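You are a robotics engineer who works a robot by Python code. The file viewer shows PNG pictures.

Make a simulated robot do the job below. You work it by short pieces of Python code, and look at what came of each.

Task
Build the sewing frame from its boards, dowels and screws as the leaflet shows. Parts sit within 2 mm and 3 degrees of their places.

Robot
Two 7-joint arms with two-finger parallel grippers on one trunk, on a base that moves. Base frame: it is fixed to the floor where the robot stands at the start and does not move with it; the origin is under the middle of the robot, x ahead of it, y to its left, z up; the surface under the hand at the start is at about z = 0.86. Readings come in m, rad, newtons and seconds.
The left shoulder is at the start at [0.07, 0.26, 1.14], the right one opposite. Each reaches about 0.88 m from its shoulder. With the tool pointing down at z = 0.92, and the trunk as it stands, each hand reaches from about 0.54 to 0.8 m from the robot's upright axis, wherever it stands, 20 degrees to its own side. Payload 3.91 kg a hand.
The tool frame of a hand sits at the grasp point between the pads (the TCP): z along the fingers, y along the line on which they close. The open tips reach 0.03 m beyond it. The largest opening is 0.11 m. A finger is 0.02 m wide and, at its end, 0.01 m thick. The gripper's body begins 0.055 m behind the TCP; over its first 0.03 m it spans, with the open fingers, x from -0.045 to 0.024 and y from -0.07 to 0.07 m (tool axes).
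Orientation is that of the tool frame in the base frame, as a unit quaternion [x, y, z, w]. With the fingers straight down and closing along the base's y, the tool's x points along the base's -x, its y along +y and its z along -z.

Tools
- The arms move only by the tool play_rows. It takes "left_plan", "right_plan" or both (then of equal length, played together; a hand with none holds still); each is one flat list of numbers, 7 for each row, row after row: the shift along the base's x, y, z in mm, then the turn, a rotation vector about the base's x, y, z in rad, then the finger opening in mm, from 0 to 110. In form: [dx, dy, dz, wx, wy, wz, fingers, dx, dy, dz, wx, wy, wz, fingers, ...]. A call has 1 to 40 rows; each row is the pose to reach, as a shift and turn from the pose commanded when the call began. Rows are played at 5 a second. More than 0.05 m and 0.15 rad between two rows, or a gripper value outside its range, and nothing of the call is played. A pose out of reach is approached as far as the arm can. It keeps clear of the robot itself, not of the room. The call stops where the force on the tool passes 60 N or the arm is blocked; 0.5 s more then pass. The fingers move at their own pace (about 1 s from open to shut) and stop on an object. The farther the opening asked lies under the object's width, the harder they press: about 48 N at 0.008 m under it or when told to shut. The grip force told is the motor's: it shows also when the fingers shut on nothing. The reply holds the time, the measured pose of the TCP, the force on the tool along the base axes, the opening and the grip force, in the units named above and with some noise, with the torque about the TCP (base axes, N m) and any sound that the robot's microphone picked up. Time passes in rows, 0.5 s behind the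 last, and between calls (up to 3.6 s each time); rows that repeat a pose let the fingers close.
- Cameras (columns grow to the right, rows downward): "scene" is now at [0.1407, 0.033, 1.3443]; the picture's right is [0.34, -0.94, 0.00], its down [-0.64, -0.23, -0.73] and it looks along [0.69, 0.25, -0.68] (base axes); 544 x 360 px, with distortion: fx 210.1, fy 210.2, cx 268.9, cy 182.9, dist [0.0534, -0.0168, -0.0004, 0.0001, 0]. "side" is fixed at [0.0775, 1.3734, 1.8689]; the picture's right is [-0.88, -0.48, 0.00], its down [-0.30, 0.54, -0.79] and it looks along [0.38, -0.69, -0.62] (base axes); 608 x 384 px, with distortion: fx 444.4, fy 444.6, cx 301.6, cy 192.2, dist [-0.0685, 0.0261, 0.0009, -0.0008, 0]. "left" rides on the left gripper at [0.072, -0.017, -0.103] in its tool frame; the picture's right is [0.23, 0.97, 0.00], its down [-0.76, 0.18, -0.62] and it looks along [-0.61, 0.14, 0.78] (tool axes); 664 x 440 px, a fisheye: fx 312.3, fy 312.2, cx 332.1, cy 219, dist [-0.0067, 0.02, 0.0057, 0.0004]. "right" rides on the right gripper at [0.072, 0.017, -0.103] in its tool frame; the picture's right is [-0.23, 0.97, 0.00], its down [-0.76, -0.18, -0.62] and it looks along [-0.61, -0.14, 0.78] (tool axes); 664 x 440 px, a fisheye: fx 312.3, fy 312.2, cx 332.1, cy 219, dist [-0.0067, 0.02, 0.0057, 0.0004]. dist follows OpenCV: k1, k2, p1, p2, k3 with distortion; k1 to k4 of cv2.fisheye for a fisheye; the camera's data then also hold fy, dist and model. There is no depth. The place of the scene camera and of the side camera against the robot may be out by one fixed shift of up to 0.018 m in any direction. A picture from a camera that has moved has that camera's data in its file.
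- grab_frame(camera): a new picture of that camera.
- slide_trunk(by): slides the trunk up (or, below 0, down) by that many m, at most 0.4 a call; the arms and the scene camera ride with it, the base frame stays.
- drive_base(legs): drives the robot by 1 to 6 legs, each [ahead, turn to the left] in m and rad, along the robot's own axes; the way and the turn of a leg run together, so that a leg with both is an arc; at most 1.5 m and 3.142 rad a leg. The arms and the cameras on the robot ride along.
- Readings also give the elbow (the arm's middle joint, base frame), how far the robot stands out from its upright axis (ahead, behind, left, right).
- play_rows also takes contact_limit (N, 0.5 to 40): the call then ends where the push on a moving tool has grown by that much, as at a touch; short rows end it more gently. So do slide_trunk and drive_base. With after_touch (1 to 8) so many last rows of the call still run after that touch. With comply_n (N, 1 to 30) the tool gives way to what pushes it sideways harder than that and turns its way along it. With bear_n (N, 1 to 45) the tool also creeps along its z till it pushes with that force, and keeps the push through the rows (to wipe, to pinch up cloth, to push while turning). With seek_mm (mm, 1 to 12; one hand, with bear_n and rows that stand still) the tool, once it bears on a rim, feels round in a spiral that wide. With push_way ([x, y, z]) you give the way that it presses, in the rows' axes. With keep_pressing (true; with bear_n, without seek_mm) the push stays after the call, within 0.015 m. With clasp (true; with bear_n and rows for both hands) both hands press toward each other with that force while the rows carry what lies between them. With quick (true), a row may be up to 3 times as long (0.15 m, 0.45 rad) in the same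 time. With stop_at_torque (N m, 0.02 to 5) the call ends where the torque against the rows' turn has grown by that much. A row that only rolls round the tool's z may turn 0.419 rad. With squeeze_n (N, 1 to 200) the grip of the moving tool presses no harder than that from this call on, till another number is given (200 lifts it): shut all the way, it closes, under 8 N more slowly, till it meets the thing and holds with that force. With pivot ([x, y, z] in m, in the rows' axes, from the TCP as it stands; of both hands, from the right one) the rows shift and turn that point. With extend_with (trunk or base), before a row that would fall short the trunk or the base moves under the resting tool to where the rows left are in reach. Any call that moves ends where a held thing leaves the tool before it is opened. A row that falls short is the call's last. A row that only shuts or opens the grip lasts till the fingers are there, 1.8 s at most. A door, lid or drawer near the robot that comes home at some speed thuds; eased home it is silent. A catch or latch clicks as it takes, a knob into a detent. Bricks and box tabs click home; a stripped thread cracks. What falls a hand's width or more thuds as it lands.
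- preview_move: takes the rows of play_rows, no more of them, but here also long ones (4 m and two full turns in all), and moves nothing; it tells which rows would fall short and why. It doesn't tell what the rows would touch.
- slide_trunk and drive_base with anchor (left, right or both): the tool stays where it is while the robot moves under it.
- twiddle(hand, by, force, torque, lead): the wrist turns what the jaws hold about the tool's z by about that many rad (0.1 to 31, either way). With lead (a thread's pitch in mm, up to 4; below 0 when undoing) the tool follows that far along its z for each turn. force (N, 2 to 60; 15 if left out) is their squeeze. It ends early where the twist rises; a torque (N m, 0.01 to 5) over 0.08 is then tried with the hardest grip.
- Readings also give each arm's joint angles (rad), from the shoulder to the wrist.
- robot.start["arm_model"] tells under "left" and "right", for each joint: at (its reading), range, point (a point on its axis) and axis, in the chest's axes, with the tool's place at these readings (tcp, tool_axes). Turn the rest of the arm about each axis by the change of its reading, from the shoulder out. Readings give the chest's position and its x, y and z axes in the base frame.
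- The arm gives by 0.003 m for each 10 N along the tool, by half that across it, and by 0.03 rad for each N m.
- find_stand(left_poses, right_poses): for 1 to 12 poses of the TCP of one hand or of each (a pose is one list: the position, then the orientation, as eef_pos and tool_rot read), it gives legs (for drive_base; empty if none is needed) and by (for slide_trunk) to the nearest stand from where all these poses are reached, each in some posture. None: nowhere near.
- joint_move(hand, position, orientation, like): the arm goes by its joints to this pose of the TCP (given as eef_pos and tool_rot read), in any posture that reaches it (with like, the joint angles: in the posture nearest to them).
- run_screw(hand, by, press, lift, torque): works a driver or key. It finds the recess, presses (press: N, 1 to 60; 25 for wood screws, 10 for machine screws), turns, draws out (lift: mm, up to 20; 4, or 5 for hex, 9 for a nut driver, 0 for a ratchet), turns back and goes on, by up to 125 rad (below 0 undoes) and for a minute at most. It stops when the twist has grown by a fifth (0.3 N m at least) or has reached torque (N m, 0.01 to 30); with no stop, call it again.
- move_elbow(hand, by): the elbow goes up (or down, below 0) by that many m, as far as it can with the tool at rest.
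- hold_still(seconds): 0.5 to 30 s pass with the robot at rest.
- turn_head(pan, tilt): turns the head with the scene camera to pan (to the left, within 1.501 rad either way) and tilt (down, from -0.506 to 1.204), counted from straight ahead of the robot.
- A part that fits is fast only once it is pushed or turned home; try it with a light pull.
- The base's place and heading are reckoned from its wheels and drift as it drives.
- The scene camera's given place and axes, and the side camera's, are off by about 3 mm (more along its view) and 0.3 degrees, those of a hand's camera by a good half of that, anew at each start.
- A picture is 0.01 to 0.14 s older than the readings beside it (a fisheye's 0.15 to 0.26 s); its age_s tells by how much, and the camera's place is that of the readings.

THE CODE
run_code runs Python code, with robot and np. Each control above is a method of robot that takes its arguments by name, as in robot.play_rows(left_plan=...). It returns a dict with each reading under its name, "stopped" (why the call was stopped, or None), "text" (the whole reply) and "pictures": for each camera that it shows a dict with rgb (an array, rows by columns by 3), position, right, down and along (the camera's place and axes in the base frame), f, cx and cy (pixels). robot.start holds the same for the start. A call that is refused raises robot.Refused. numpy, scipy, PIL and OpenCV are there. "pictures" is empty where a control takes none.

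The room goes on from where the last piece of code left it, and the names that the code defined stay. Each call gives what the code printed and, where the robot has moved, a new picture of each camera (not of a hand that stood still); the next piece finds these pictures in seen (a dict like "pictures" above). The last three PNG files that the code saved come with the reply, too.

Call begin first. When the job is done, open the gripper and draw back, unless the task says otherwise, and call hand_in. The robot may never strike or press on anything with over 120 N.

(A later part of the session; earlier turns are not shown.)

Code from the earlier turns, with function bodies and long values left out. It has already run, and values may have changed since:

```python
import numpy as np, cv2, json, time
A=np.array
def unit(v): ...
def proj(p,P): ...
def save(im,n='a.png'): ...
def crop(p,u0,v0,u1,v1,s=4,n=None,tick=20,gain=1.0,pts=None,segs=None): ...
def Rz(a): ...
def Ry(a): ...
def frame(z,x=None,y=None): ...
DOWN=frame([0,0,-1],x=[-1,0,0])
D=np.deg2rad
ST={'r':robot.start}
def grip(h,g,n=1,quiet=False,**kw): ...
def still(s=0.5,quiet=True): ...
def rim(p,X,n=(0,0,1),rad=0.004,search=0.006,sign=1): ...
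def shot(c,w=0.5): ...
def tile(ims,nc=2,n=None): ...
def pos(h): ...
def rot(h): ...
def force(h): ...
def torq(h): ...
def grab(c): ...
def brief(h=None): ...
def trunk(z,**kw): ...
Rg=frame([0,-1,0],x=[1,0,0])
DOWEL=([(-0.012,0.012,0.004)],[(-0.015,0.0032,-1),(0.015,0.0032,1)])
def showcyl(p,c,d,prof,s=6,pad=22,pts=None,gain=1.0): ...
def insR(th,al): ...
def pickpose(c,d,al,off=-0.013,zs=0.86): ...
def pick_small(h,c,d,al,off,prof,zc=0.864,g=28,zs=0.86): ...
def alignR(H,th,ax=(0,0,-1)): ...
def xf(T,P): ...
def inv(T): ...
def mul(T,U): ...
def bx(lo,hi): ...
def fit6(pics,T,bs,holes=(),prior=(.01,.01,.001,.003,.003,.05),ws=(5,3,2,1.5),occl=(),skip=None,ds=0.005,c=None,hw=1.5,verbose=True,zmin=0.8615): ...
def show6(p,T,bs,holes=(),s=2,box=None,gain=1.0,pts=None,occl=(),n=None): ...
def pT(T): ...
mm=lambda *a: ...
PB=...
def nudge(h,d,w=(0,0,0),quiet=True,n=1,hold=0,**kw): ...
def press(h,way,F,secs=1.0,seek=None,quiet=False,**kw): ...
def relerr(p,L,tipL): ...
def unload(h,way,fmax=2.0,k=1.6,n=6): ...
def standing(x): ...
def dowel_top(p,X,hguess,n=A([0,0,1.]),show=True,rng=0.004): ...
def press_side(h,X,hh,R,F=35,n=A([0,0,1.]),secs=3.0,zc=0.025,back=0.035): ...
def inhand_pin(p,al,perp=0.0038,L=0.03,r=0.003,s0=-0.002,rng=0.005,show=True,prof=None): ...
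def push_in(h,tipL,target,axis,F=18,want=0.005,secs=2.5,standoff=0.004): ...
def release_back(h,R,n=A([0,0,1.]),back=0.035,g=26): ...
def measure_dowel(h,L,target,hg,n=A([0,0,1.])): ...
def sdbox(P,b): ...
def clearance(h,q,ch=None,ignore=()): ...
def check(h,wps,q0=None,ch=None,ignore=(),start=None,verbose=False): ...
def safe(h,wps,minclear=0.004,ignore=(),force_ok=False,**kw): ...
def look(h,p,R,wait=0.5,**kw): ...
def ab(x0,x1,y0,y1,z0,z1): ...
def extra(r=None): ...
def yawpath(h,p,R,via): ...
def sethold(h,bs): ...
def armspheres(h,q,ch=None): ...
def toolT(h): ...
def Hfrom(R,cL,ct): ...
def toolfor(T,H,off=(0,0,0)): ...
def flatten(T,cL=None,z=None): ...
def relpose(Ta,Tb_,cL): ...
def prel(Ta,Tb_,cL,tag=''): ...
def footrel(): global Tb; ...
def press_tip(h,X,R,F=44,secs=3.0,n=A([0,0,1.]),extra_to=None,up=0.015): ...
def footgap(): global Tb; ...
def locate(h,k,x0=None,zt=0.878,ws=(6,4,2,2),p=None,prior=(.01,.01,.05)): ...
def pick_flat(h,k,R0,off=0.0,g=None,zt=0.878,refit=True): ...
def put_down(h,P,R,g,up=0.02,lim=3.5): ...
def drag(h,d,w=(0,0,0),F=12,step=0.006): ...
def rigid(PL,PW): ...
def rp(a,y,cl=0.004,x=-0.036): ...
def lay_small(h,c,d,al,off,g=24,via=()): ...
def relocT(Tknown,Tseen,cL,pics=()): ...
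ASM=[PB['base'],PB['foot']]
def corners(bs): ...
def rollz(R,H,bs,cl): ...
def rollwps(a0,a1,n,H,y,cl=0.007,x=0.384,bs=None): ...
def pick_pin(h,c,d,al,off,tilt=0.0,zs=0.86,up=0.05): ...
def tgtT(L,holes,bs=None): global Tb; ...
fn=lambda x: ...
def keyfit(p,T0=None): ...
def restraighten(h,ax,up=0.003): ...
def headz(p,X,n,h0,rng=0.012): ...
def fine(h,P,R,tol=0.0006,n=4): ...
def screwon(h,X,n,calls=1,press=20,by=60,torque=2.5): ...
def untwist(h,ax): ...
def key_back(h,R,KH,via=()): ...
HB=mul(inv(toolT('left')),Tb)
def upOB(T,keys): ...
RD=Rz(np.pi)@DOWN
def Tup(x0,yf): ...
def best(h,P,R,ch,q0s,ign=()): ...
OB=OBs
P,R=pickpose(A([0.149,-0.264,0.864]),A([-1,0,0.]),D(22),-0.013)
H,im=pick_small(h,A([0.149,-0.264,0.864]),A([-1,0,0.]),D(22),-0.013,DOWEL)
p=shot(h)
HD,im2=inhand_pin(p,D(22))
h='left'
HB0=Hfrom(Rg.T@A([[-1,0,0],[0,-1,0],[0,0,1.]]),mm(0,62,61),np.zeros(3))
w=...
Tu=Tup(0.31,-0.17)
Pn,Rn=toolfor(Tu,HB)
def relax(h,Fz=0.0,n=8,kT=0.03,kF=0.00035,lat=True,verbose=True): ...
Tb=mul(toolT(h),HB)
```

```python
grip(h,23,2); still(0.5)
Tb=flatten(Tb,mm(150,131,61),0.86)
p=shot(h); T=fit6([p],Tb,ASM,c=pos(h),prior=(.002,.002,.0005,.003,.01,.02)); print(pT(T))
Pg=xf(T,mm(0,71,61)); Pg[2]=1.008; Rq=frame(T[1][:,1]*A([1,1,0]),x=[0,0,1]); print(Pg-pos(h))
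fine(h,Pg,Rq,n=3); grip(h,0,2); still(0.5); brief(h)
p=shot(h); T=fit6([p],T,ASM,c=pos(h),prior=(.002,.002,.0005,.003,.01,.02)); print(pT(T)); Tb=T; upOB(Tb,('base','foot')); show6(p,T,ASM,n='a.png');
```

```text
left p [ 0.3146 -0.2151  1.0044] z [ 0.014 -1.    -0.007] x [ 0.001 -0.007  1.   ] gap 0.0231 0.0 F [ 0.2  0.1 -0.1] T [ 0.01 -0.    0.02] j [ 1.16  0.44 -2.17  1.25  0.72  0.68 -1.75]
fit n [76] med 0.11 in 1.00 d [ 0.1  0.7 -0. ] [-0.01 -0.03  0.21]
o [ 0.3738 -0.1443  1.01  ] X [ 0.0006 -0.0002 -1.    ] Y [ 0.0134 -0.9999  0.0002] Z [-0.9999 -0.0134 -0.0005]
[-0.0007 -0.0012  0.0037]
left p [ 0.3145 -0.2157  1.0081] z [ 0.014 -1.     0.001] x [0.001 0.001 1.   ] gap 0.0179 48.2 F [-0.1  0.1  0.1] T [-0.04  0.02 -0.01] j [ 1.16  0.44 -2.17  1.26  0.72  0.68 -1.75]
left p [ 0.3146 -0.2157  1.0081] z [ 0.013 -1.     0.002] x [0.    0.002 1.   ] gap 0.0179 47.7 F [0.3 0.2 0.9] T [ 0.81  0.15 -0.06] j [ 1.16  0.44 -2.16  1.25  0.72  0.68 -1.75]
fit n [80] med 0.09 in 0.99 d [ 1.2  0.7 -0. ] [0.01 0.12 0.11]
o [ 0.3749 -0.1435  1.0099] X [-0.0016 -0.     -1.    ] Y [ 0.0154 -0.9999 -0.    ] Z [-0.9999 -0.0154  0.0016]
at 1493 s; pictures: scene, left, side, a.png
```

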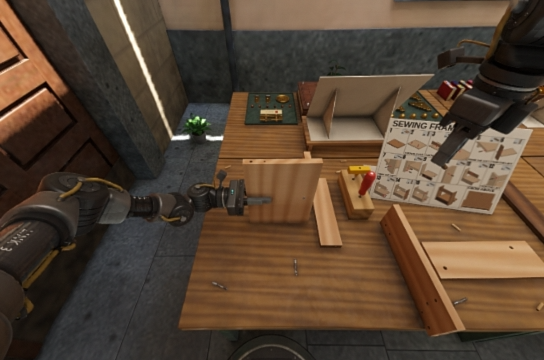

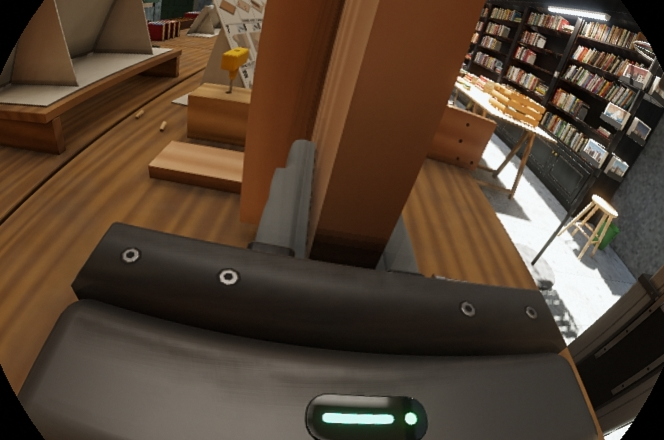

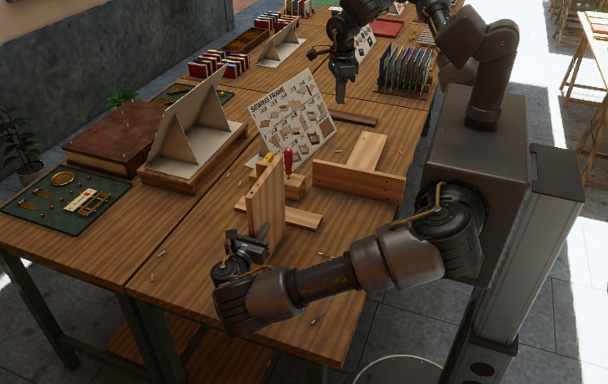

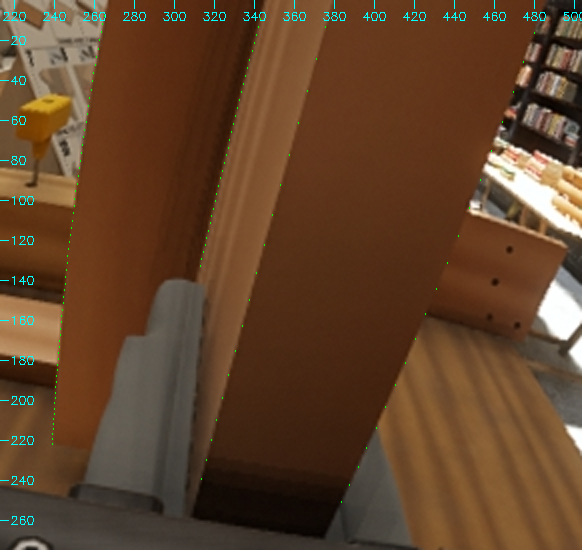

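```python
h='right'; OB['lhand']=[ab(0.235,0.395,-0.16,0.15,0.955,1.04),ab(0.26,0.37,-0.14,0.15,1.0,1.115)]
EH=[(mm(-150,53.7,61),A([-1,0,0.]),0.0038),(mm(-150,89.7,61),A([-1,0,0.]),0.0022)]
Xd=xf(Tb,EH[0][0]); R=alignR(HD,0.8); tipL=HD[0]+HD[1]*0.015; P=Xd-R@tipL
dh=unit(R[:,2]*A([1,1,0]))
wp=[(A([0.22,-0.42,1.28]),insR(0.8,D(60))),(P-dh*0.04+A([0,0,0.03]),R)]
check(h,wp+[(P,R),(P-A([0,0,0.009]),R)],verbose=True); safe(h,wp,quiet=True); brief(h)
p=shot(h); X=tgtT(EH[0][0],EH)(p); print(X)
for L,r_ in ((EH[0][0],0.004),(EH[1][0],0.0023)):
    uv,Xr,dia,rms=rim(p,xf(Tb,L),rad=r_,search=0.002); print(np.round(xf(inv(Tb),Xr)*1000,2),round(dia*1000,2),rms)
show6(p,Tb,ASM,EH,s=3,n='a.png',box=(180,20,520,300));
```

```text
{'clear': 0.019, 'part': 'body', 'what': 'base', 'err': 0.0, 'elbow': 1.328, 'q': array([ 1.53,  0.44, -1.78,  2.17, -0.27, -0.91, -1.32]), 'tight': []}
right p [ 0.2687 -0.2454  1.2208] z [ 0.647  0.663 -0.377] x [0.266 0.267 0.926] gap 0.0065 48.1 F [-1.3 -0.   0.5] T [ 0.02 -0.   -0.03] j [ 1.7   0.49 -1.79  2.33 -0.44 -0.93 -1.05]
fit n [16] med 0.08 in 1.00 d [-1.1 -0.   0. ] [-0.01 -0.01  0.12]
[ 0.3139 -0.1982  1.16  ]
[-150.     55.86   61.11] 5.88 0.7978145387693347
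[-150.     90.93   58.05] 5.15 0.7364271512068248
at 1496 s; pictures: scene, right, left, side, a.png
```

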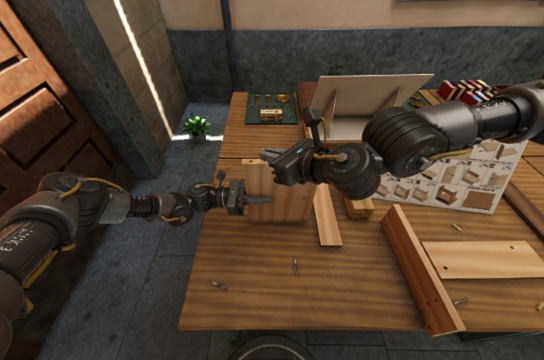

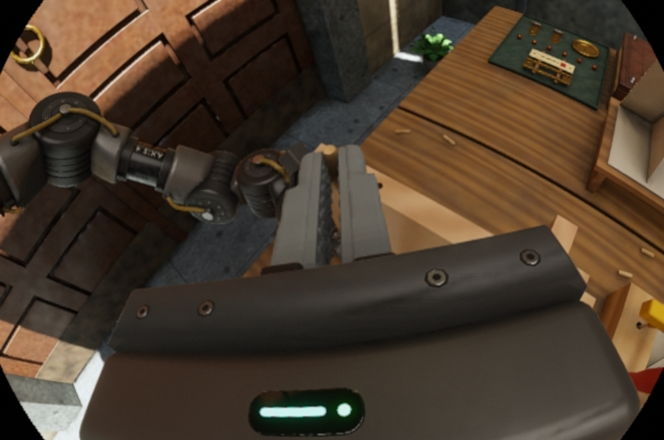

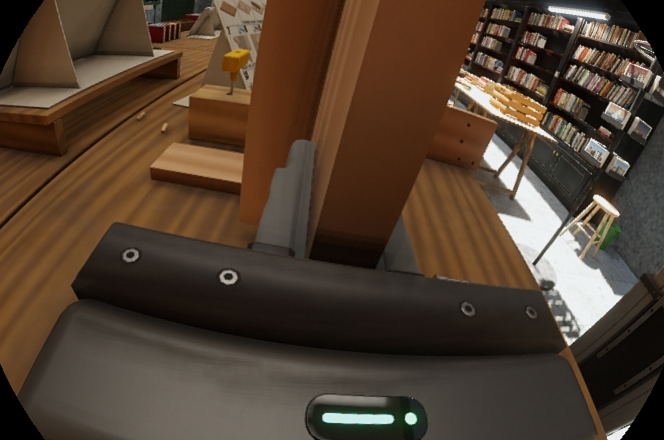

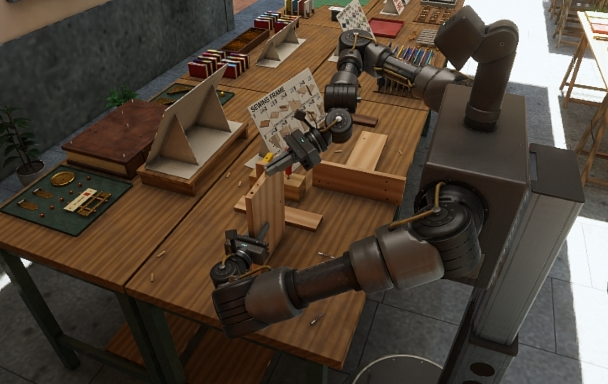

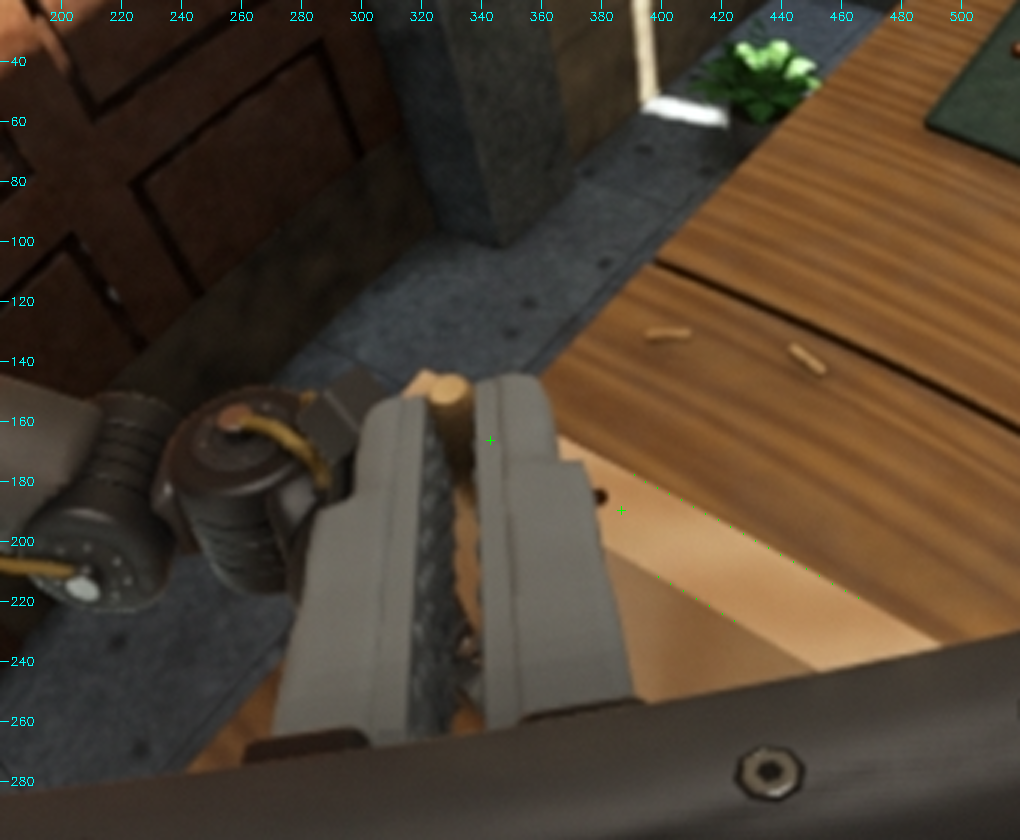

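```python
p1=look(h,P-dh*0.075+A([0,0,0.02]),R)
p2=look(h,P-dh*0.07+A([0,0,0.06]),Rz(0.8)@Ry(0.5)@Rz(-0.8)@R)
T=fit6([p1,p2],(Tb[0]+A([0,0.005,0]),Tb[1]),ASM,EH,c=Xd,prior=(.004,.008,.002,.004,.004,.02),ws=(7,4,2,1.5)); prel(Tb,T,EH[0][0])
for p in (p1,p2):
  for L,r_ in ((EH[0][0],0.004),(EH[1][0],0.0023)):
    uv,Xr,dia,rms=rim(p,xf(T,L),rad=r_,search=0.003); print(np.round(xf(inv(T),Xr)*1000,2),round(dia*1000,2),rms)
show6(p1,T,ASM,EH,s=3,n='a.png',box=(220,20,520,240)); show6(p2,T,ASM,EH,s=3,n='b.png',box=(220,20,520,240));
```

```text
fit n [96, 158] med 0.28 in 0.79 d [ 0.6  0.8 -2.2] [-0.05  0.1  -0.04]
 off [ 0.61  5.8  -2.17] turn deg [-0.05  0.1  -0.04]
[-150.     52.01   61.4 ] 7.17 0.12493174956910552
[-150.     88.57   61.37] 4.2 0.11296036900819859
[-150.     53.42   60.96] 7.31 0.07878185399181023
[-150.     89.87   60.98] 4.26 0.06311874480712062
at 1500 s; pictures: scene, right, left, side, a.png, b.png
```

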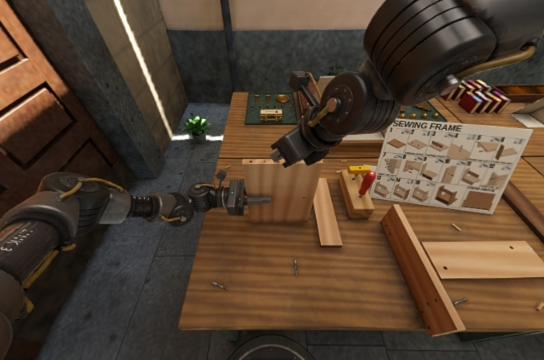

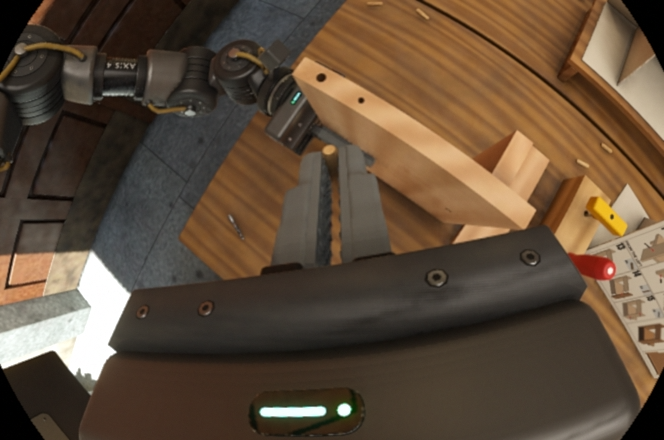

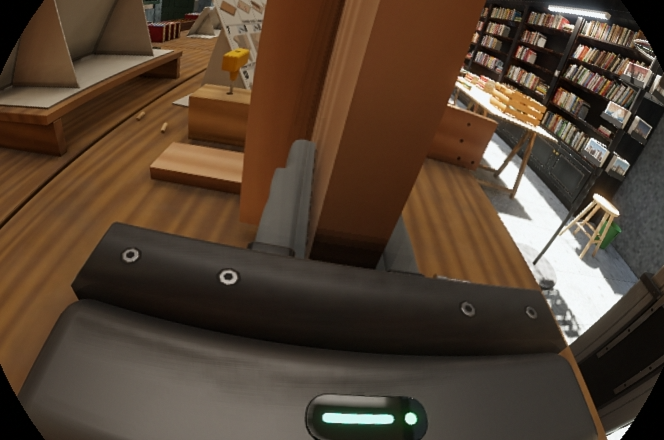

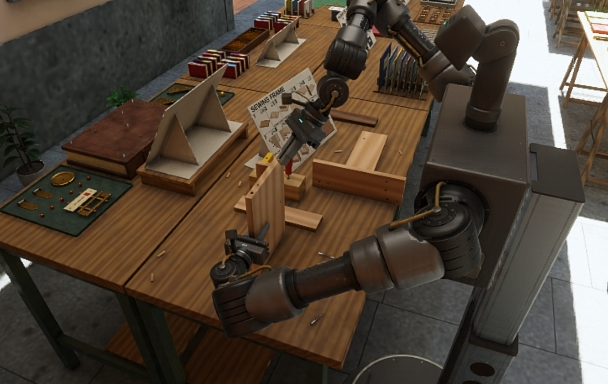

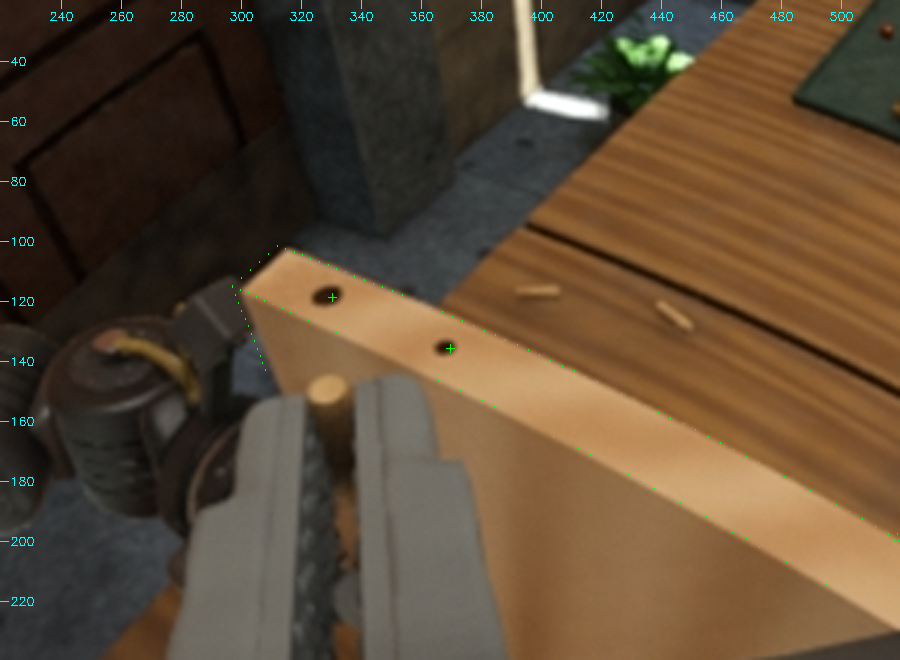

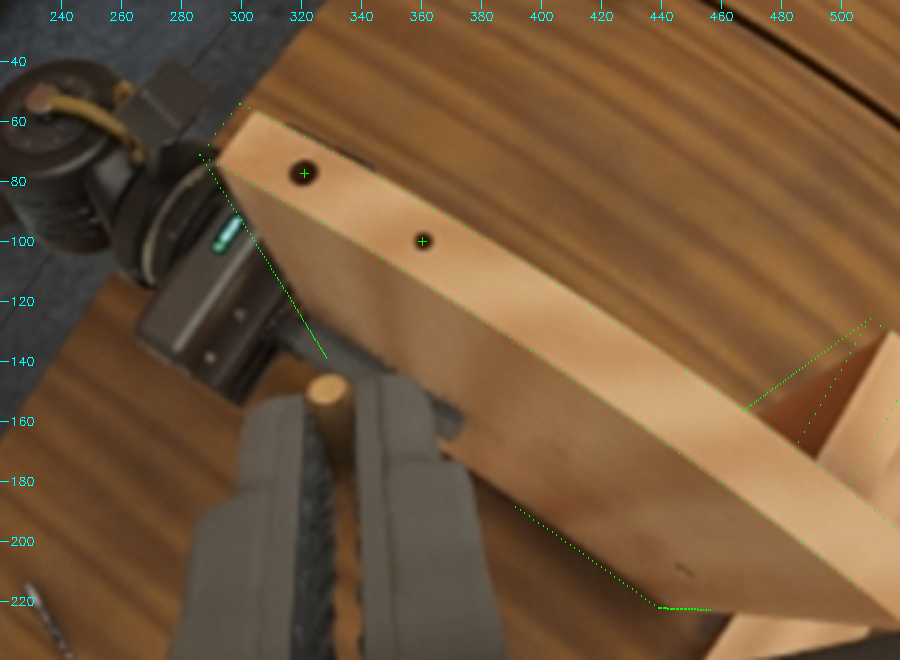

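```python
ims=[]
for p in (p1,p2):
  T=fit6([p],Tb,ASM,[],c=Xd,prior=(.004,.004,.003,.004,.004,.02),ws=(4,2,1.5)); prel(Tb,T,EH[0][0])
  for L,r_ in ((mm(-150,49,61),0.004),(mm(-150,85,61),0.0023)):
    uv,Xr,dia,rms=rim(p,xf(T,L),rad=r_,search=0.003); print(np.round(xf(inv(T),Xr)*1000,2),round(dia*1000,2),rms,Xr)
  ims.append(show6(p,T,ASM,s=3,box=(260,20,580,260)))
save(ims[0],'a.png'); save(ims[1],'b.png')
```

```text
fit n [93] med 0.14 in 0.95 d [-0.8  0.3 -0.3] [-0.01 -0.05 -0.03]
 off [-0.84  0.27 -0.35] turn deg [-0.01 -0.05 -0.03]
[-150.     48.16   61.15] 7.08 0.12325674836283271 [ 0.3128 -0.1923  1.1597]
[-150.     84.26   61.1 ] 4.16 0.10957773227613692 [ 0.3135 -0.2284  1.1597]
fit n [177] med 0.13 in 0.94 d [ 0.1 -0.5 -0.2] [ 0.11 -0.34  0.09]
 off [ 0.14 -0.5  -0.19] turn deg [ 0.11 -0.34  0.09]
[-150.     48.01   60.97] 7.26 0.07646143038170251 [ 0.314  -0.193   1.1599]
[-150.     84.09   61.03] 4.22 0.06783310192286023 [ 0.3146 -0.229   1.1598]
at 1500 s; pictures: a.png, b.png
```

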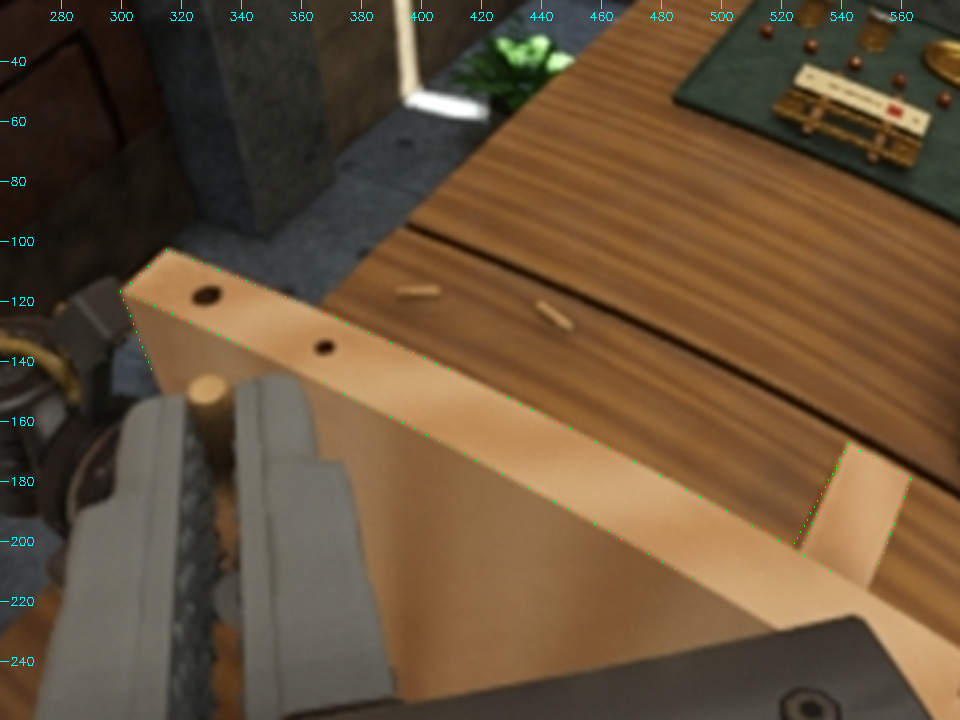

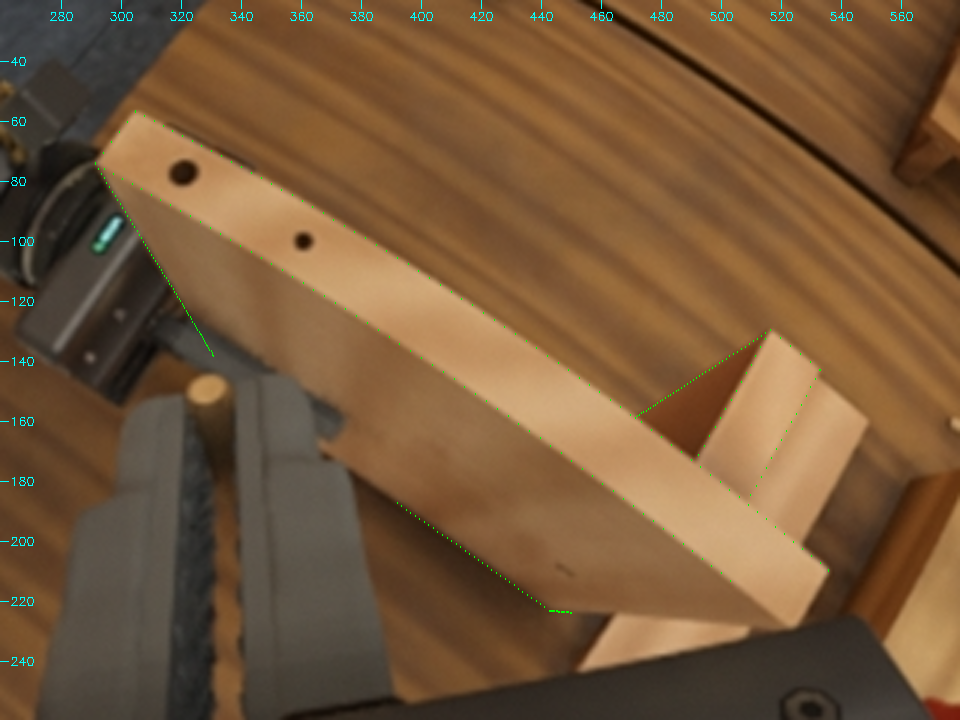

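```python
PB['base']=bx((-150,32,52),(150,242,70)); PB['foot']=bx((-130,202,0),(130,220,52)); ASM=[PB['base'],PB['foot']]
EH=[(mm(-150,54,61),A([-1,0,0.]),0.0037),(mm(-150,90,61),A([-1,0,0.]),0.0021)]
Tb=(T[0]-T[1][:,1]*0.006,T[1]); upOB(Tb,('base','foot'))
Xs=[]
P=xf(Tb,EH[0][0])-R@tipL
p=look(h,P-dh*0.06+A([0,0,0.012]),R); X=tgtT(EH[0][0],EH)(p); print(X)
P=X-R@tipL; safe(h,[(P+A([0,0,0.012]),R)],quiet=True,step=0.015); fine(h,P+A([0,0,0.005]),R)
p=shot(h); X2=tgtT(EH[0][0],EH)(p); print(X2-X, np.round((p['tp']+p['tR']@tipL-X2)*1000,1)); show6(p,Tb,ASM,EH,s=3,n='a.png',box=(220,100,520,300));
```

```text
fit n [106] med 0.13 in 1.00 d [-1.  -0.6  0.2] [-0.03 -0.05  0.01]
[ 0.3129 -0.1936  1.1601]
fit n [10] med 0.09 in 1.00 d [1. 1. 0.] [ 0.   -0.   -0.06]
[0.001 0.001 0.   ] [-0.9 -0.2  5.6]
at 1506 s; pictures: scene, right, side, a.png
```

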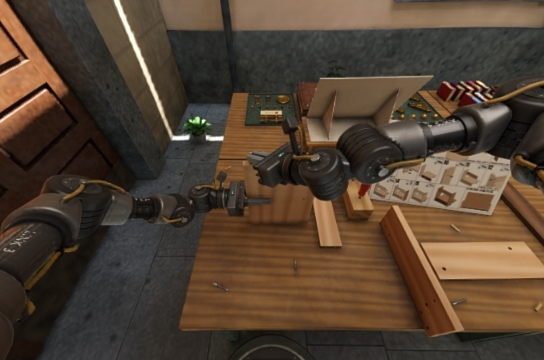

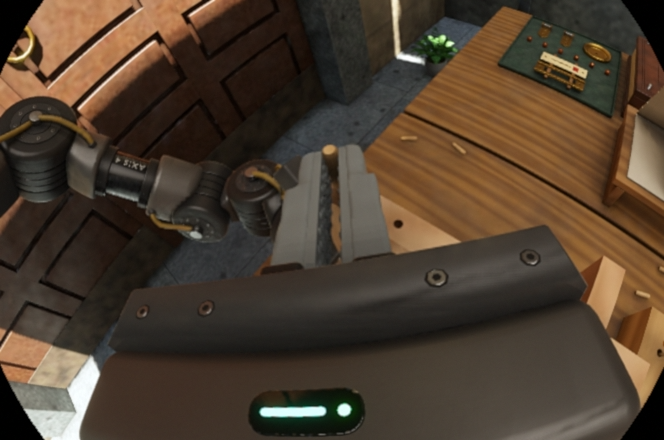

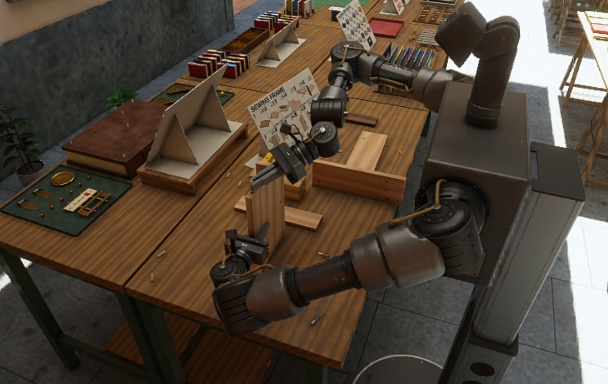

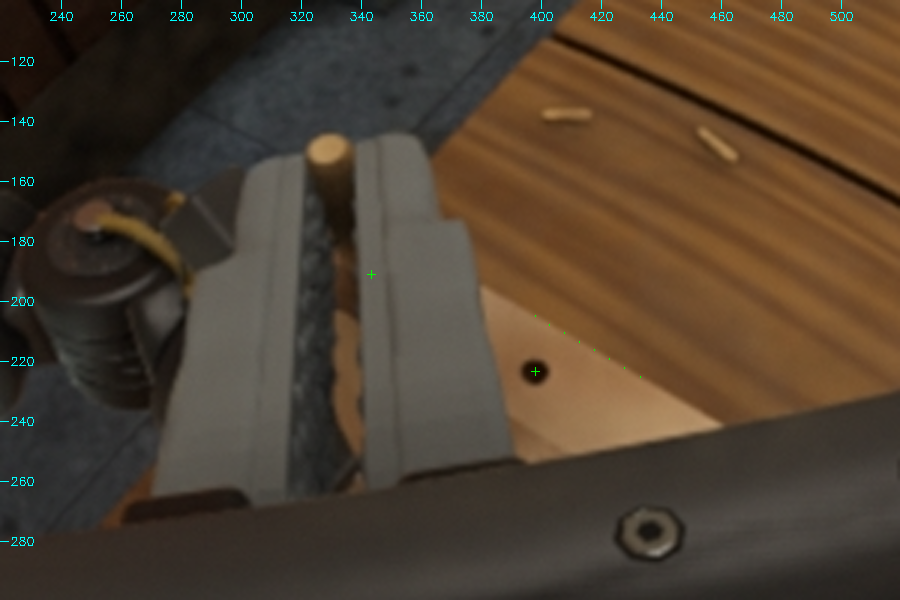

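```python
def via_hole(Lref,r_,L,Tn='Tb',n=None):
    def f(p):
        T=globals()[Tn]; nn=T[1]@A([-1,0,0.]) if n is None else n
        uv,Xr,dia,rms=rim(p,xf(T,Lref),nn,rad=r_,search=0.003); print('   ref dia %.1f rms %.2f'%(dia*1000,rms),np.round((Xr-xf(T,Lref))*1000,1))
        return Xr+T[1]@(L-Lref)
    return f
tg=via_hole(EH[1][0],0.0021,EH[0][0])
p,X,dep=push_in(h,tipL,tg,[0,0,-1],F=18); brief()
```

```text
ref dia 4.5 rms 0.04 [-0.2  0.  -0. ]
  err [ 0.68  0.26 -1.5 ]
   ref dia 4.4 rms 0.05 [-0.9  0.4 -0. ]
  err [-0.    0.39  0.17]
first touch [ 1.1 -1.1 -5.2] [ 0.5  2.7 -1.9]
press moved [-1.6  1.3 -5.5] F [ 0.8  0.9 14. ] T [ 0.33 -0.29  0.09] None
   ref dia 4.6 rms 0.05 [-1.  -0.9 -0. ]
after press [ 0.8  1.  -9.7] depth 9.7 [ 1.   0.4 17.7]
left p [ 0.3123 -0.2153  1.0074] z [ 0.012 -1.     0.007] x [-0.007  0.007  1.   ] gap 0.0181 48.0 F [-1.3 -0.4  0.5] T [-0.62  0.24 -0.3 ] j [ 1.14  0.43 -2.16  1.23  0.73  0.7  -1.75]
right p [ 0.293  -0.2119  1.179 ] z [ 0.653  0.669 -0.354] x [0.246 0.255 0.935] gap 0.0065 47.6 F [ 1.   0.4 17.7] T [ 0.24 -0.16 -0.08] j [ 1.51  0.43 -1.83  2.16 -0.14 -0.93 -1.41]
at 1514 s; pictures: scene, right, left, side
```

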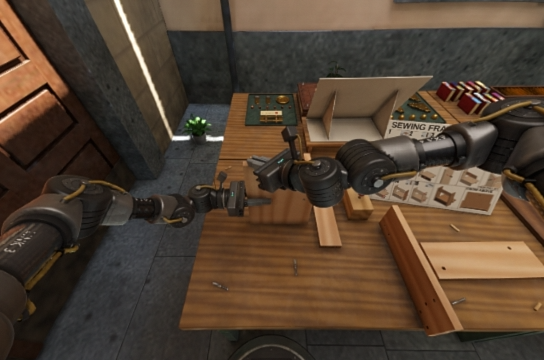

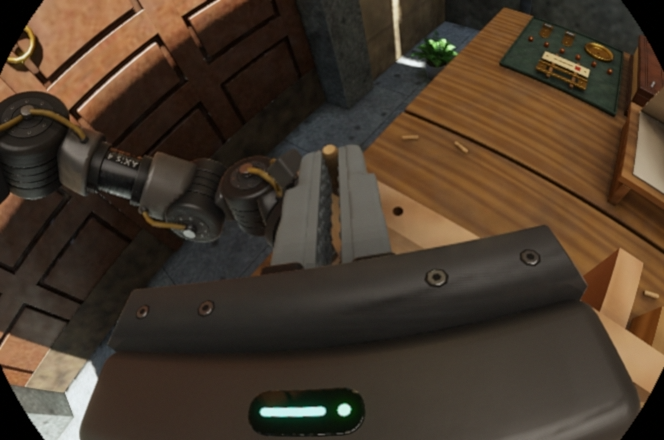

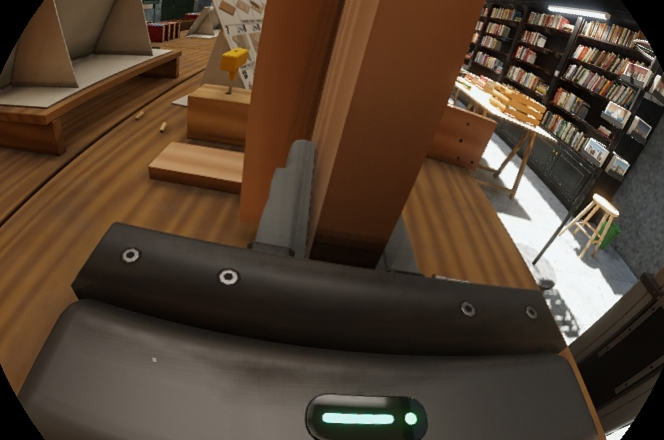

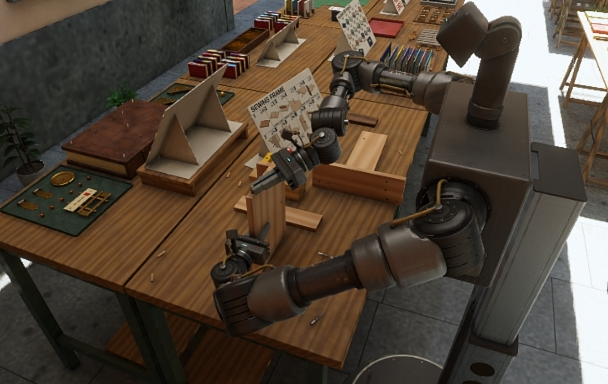

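```python
release_back(h,R)
X,hh,im=measure_dowel(h,EH[0][0],tgtT(EH[0][0],EH[1:]),0.0203)
press_side(h,X,hh,R,F=42,secs=3.5,back=0.045)
X,hh,im2=measure_dowel(h,EH[0][0],tgtT(EH[0][0],EH[1:]),0.0125); tile([im,im2],2,'a.png'); brief('left')
```

```text
fit n [73] med 0.12 in 0.93 d [ 0.3 -0.5  0.2] [0.02 0.05 0.16]
height 21.8
touch at 21.4, pressed to 8.1 with [-1.1  0.2 40.8] None
fit n [56] med 0.09 in 1.00 d [0.3 0.5 0.2] [0.02 0.   0.09]
height 10.4
left p [ 0.3147 -0.215   1.009 ] z [ 0.022 -0.999  0.023] x [-0.004  0.023  1.   ] gap 0.0179 47.8 F [0.3 0.4 1.3] T [ 0.64  0.12 -0.02] j [ 1.12  0.43 -2.14  1.21  0.74  0.7  -1.75]
at 1537 s; pictures: scene, right, left, side, a.png
```

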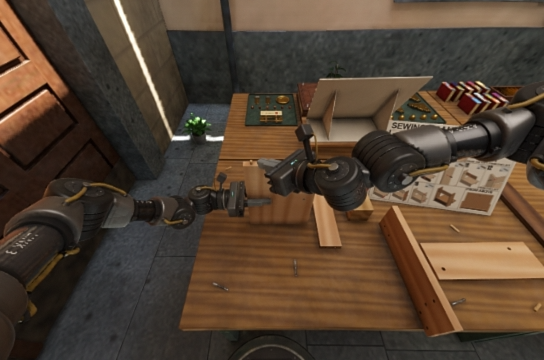

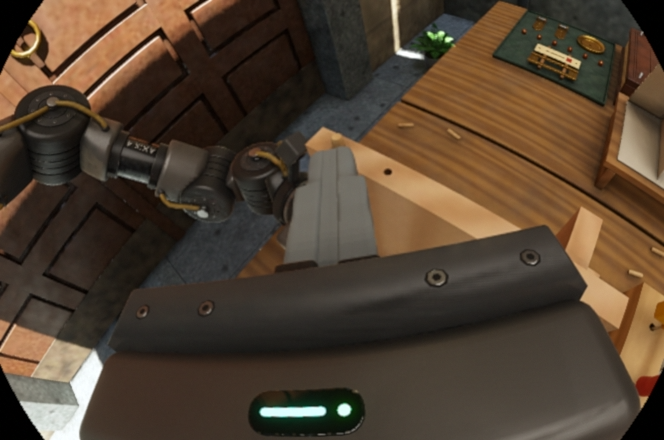

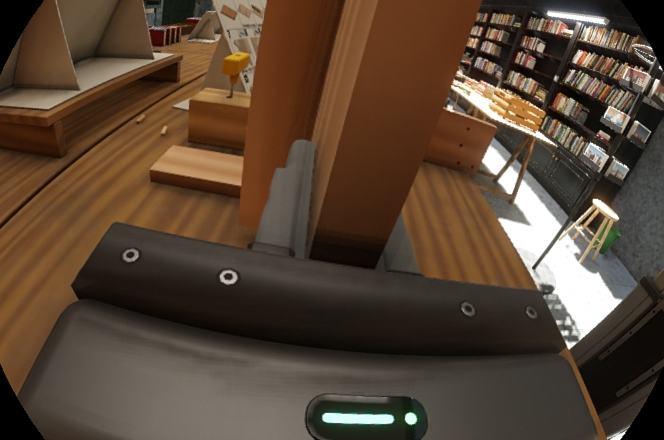

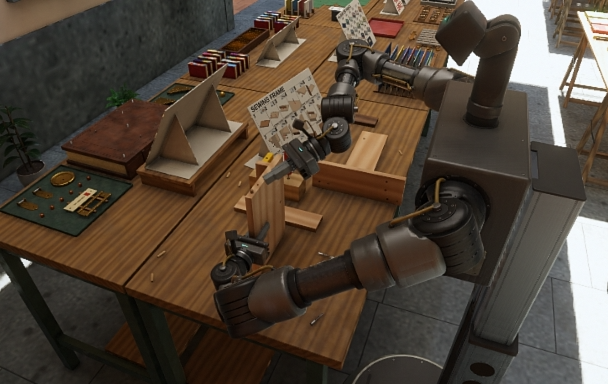

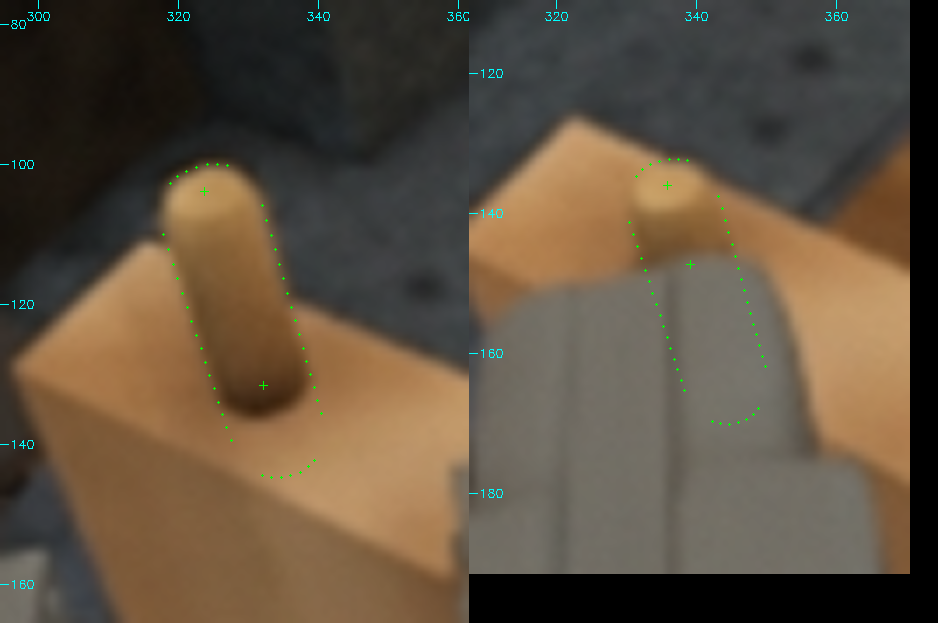

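```python
P=X-R@tipL
p=look(h,P-dh*0.07+A([0,0,-0.004]),R,g=40); X=tgtT(EH[0][0],EH[1:])(p); hh=dowel_top(p,X,0.011); print(X,hh)
a=showcyl(p,X+A([0,0,hh-0.015]),A([0,0,1.]),DOWEL,s=9,pts=[X,X+A([0,0,hh])])
pl=grab('scene'); uv=proj(pl,X); b=crop(pl,uv[0]-25,uv[1]-25,uv[0]+25,uv[1]+25,10)
tile([a,b],2,'a.png');
```

```text
fit n [144] med 0.09 in 0.99 d [-0.7 -0.1 -0.8] [-0.   -0.07  0.29]
[ 0.3138 -0.1927  1.1597] 0.010400000000000008
at 1539 s; pictures: scene, right, left, side, a.png
```

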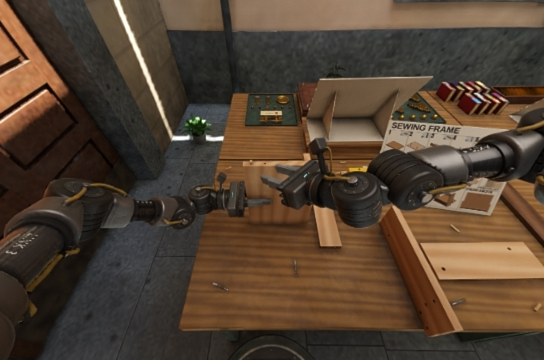

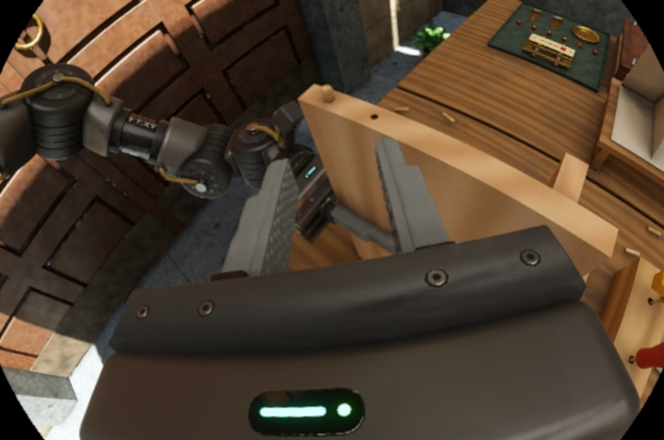

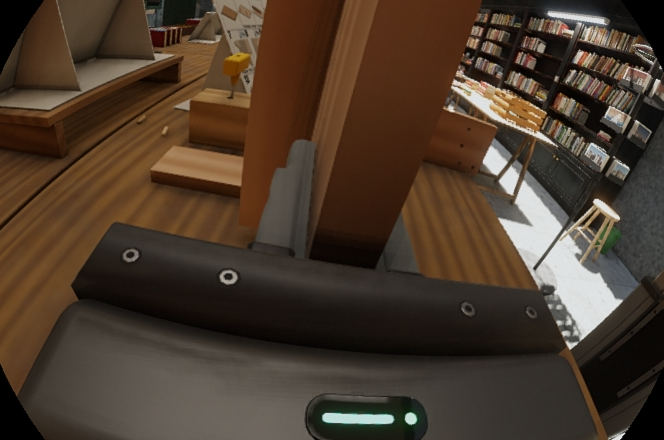

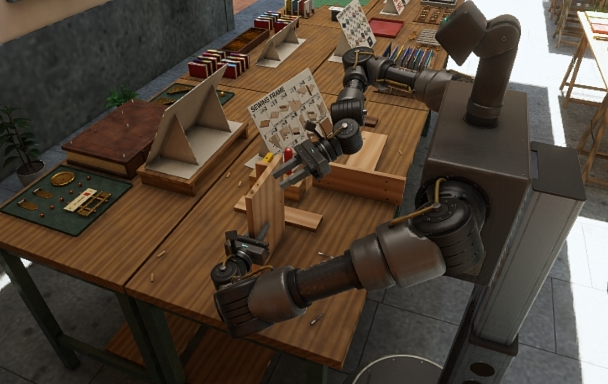

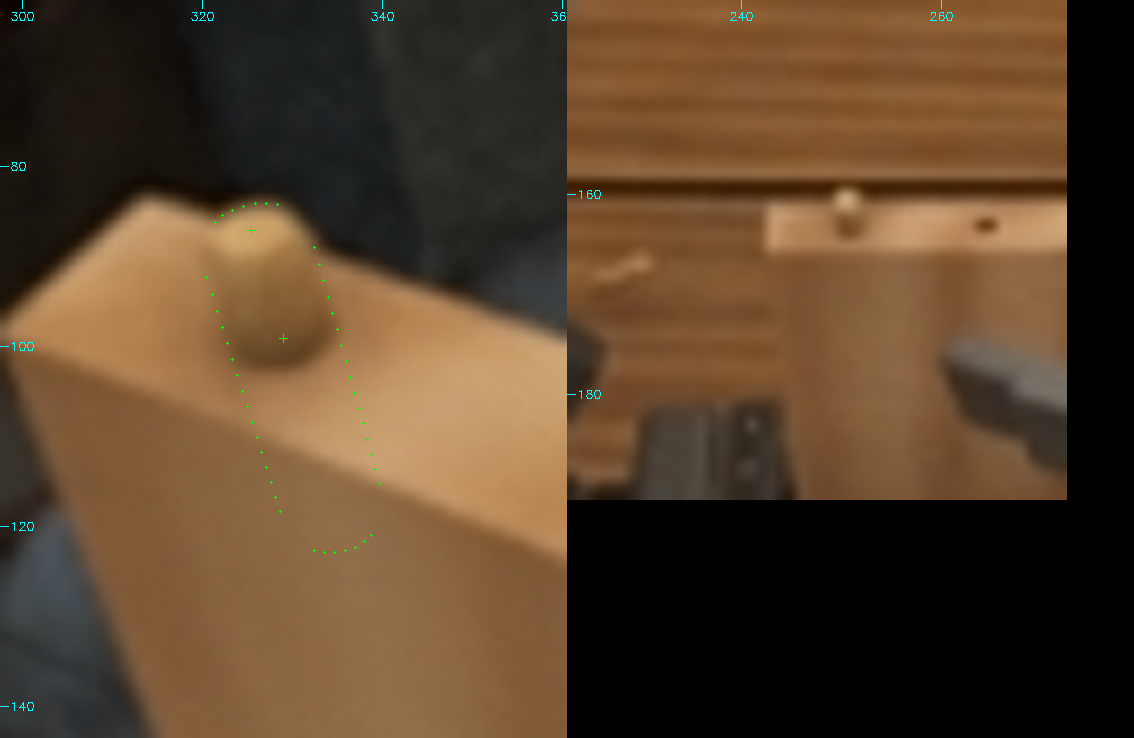

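```python
src='''
def harder(h,n,to,k=2600.):
    for i in range(10):
        still(0.5); f=force(h)@n
        if f>to-1.5 or ST['r']['stopped']: break
        nudge(h,-n*min(0.002,(to-f)/k),n=1,hold=1)
def press_side(h,X,hh,R,F=35,n=A([0,0,1.]),secs=3.0,zc=0.025,back=0.035,extra_to=None,lift=0.008):
    dh=unit(R[:,2]-n*(R[:,2]@n)); K=X+n*hh+dh*0.003
    P=K-R@A([-0.01,0,zc])
    safe(h,[(P+n*0.008-dh*0.03,R)],quiet=True,step=0.015); grip(h,0,1,quiet=True)
    safe(h,[(P+n*0.005,R)],quiet=True,step=0.01,contact_limit=5); fine(h,P+n*0.005,R,tol=0.001,n=2)
    nudge(h,-n*0.012,n=8,contact_limit=3); still(0.5); h0=(pos(h)+rot(h)@A([-0.01,0,zc])-X)@n
    press(h,-n,F,secs=secs,quiet=True); still(0.5)
    if extra_to: harder(h,n,extra_to)
    h1=(pos(h)+rot(h)@A([-0.01,0,zc])-X)@n
    print('touch at %.1f, pressed to %.1f with'%(h0*1000,h1*1000),np.round(force(h),1),ST['r']['stopped']); extra()
    unload(h,-n,3); 
    safe(h,[(P+n*lift,R),(P-dh*back-n*0.002,R)],quiet=True,step=0.01)
'''
exec(src); open('lib24.py','w').write(src)
press_side(h,X,hh,R,F=44,secs=2.5,back=0.045,extra_to=53)
p=look(h,P-dh*0.07+A([0,0,-0.004]),R,g=40); X=tgtT(EH[0][0],EH[1:])(p); hh=dowel_top(p,X,0.011); print(X,hh)
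save(showcyl(p,X+A([0,0,hh-0.015]),A([0,0,1.]),DOWEL,s=9,pts=[X,X+A([0,0,hh])]),'a.png'); brief('left')
```

```text
touch at 11.3, pressed to 9.0 with [-1.  -0.5 53.6] None
fit n [144] med 0.14 in 0.96 d [-1.5 -0.6 -0.5] [-0.12 -0.26  0.22]
[ 0.3123 -0.1932  1.1592] 0.009800000000000007
left p [ 0.3145 -0.2152  1.0093] z [ 0.029 -0.999  0.03 ] x [-0.016  0.03   0.999] gap 0.0177 48.0 F [1.  0.8 3.1] T [-0.19  0.    0.05] j [ 1.12  0.43 -2.14  1.21  0.75  0.7  -1.76]
at 1562 s; pictures: scene, left, side, a.png
```

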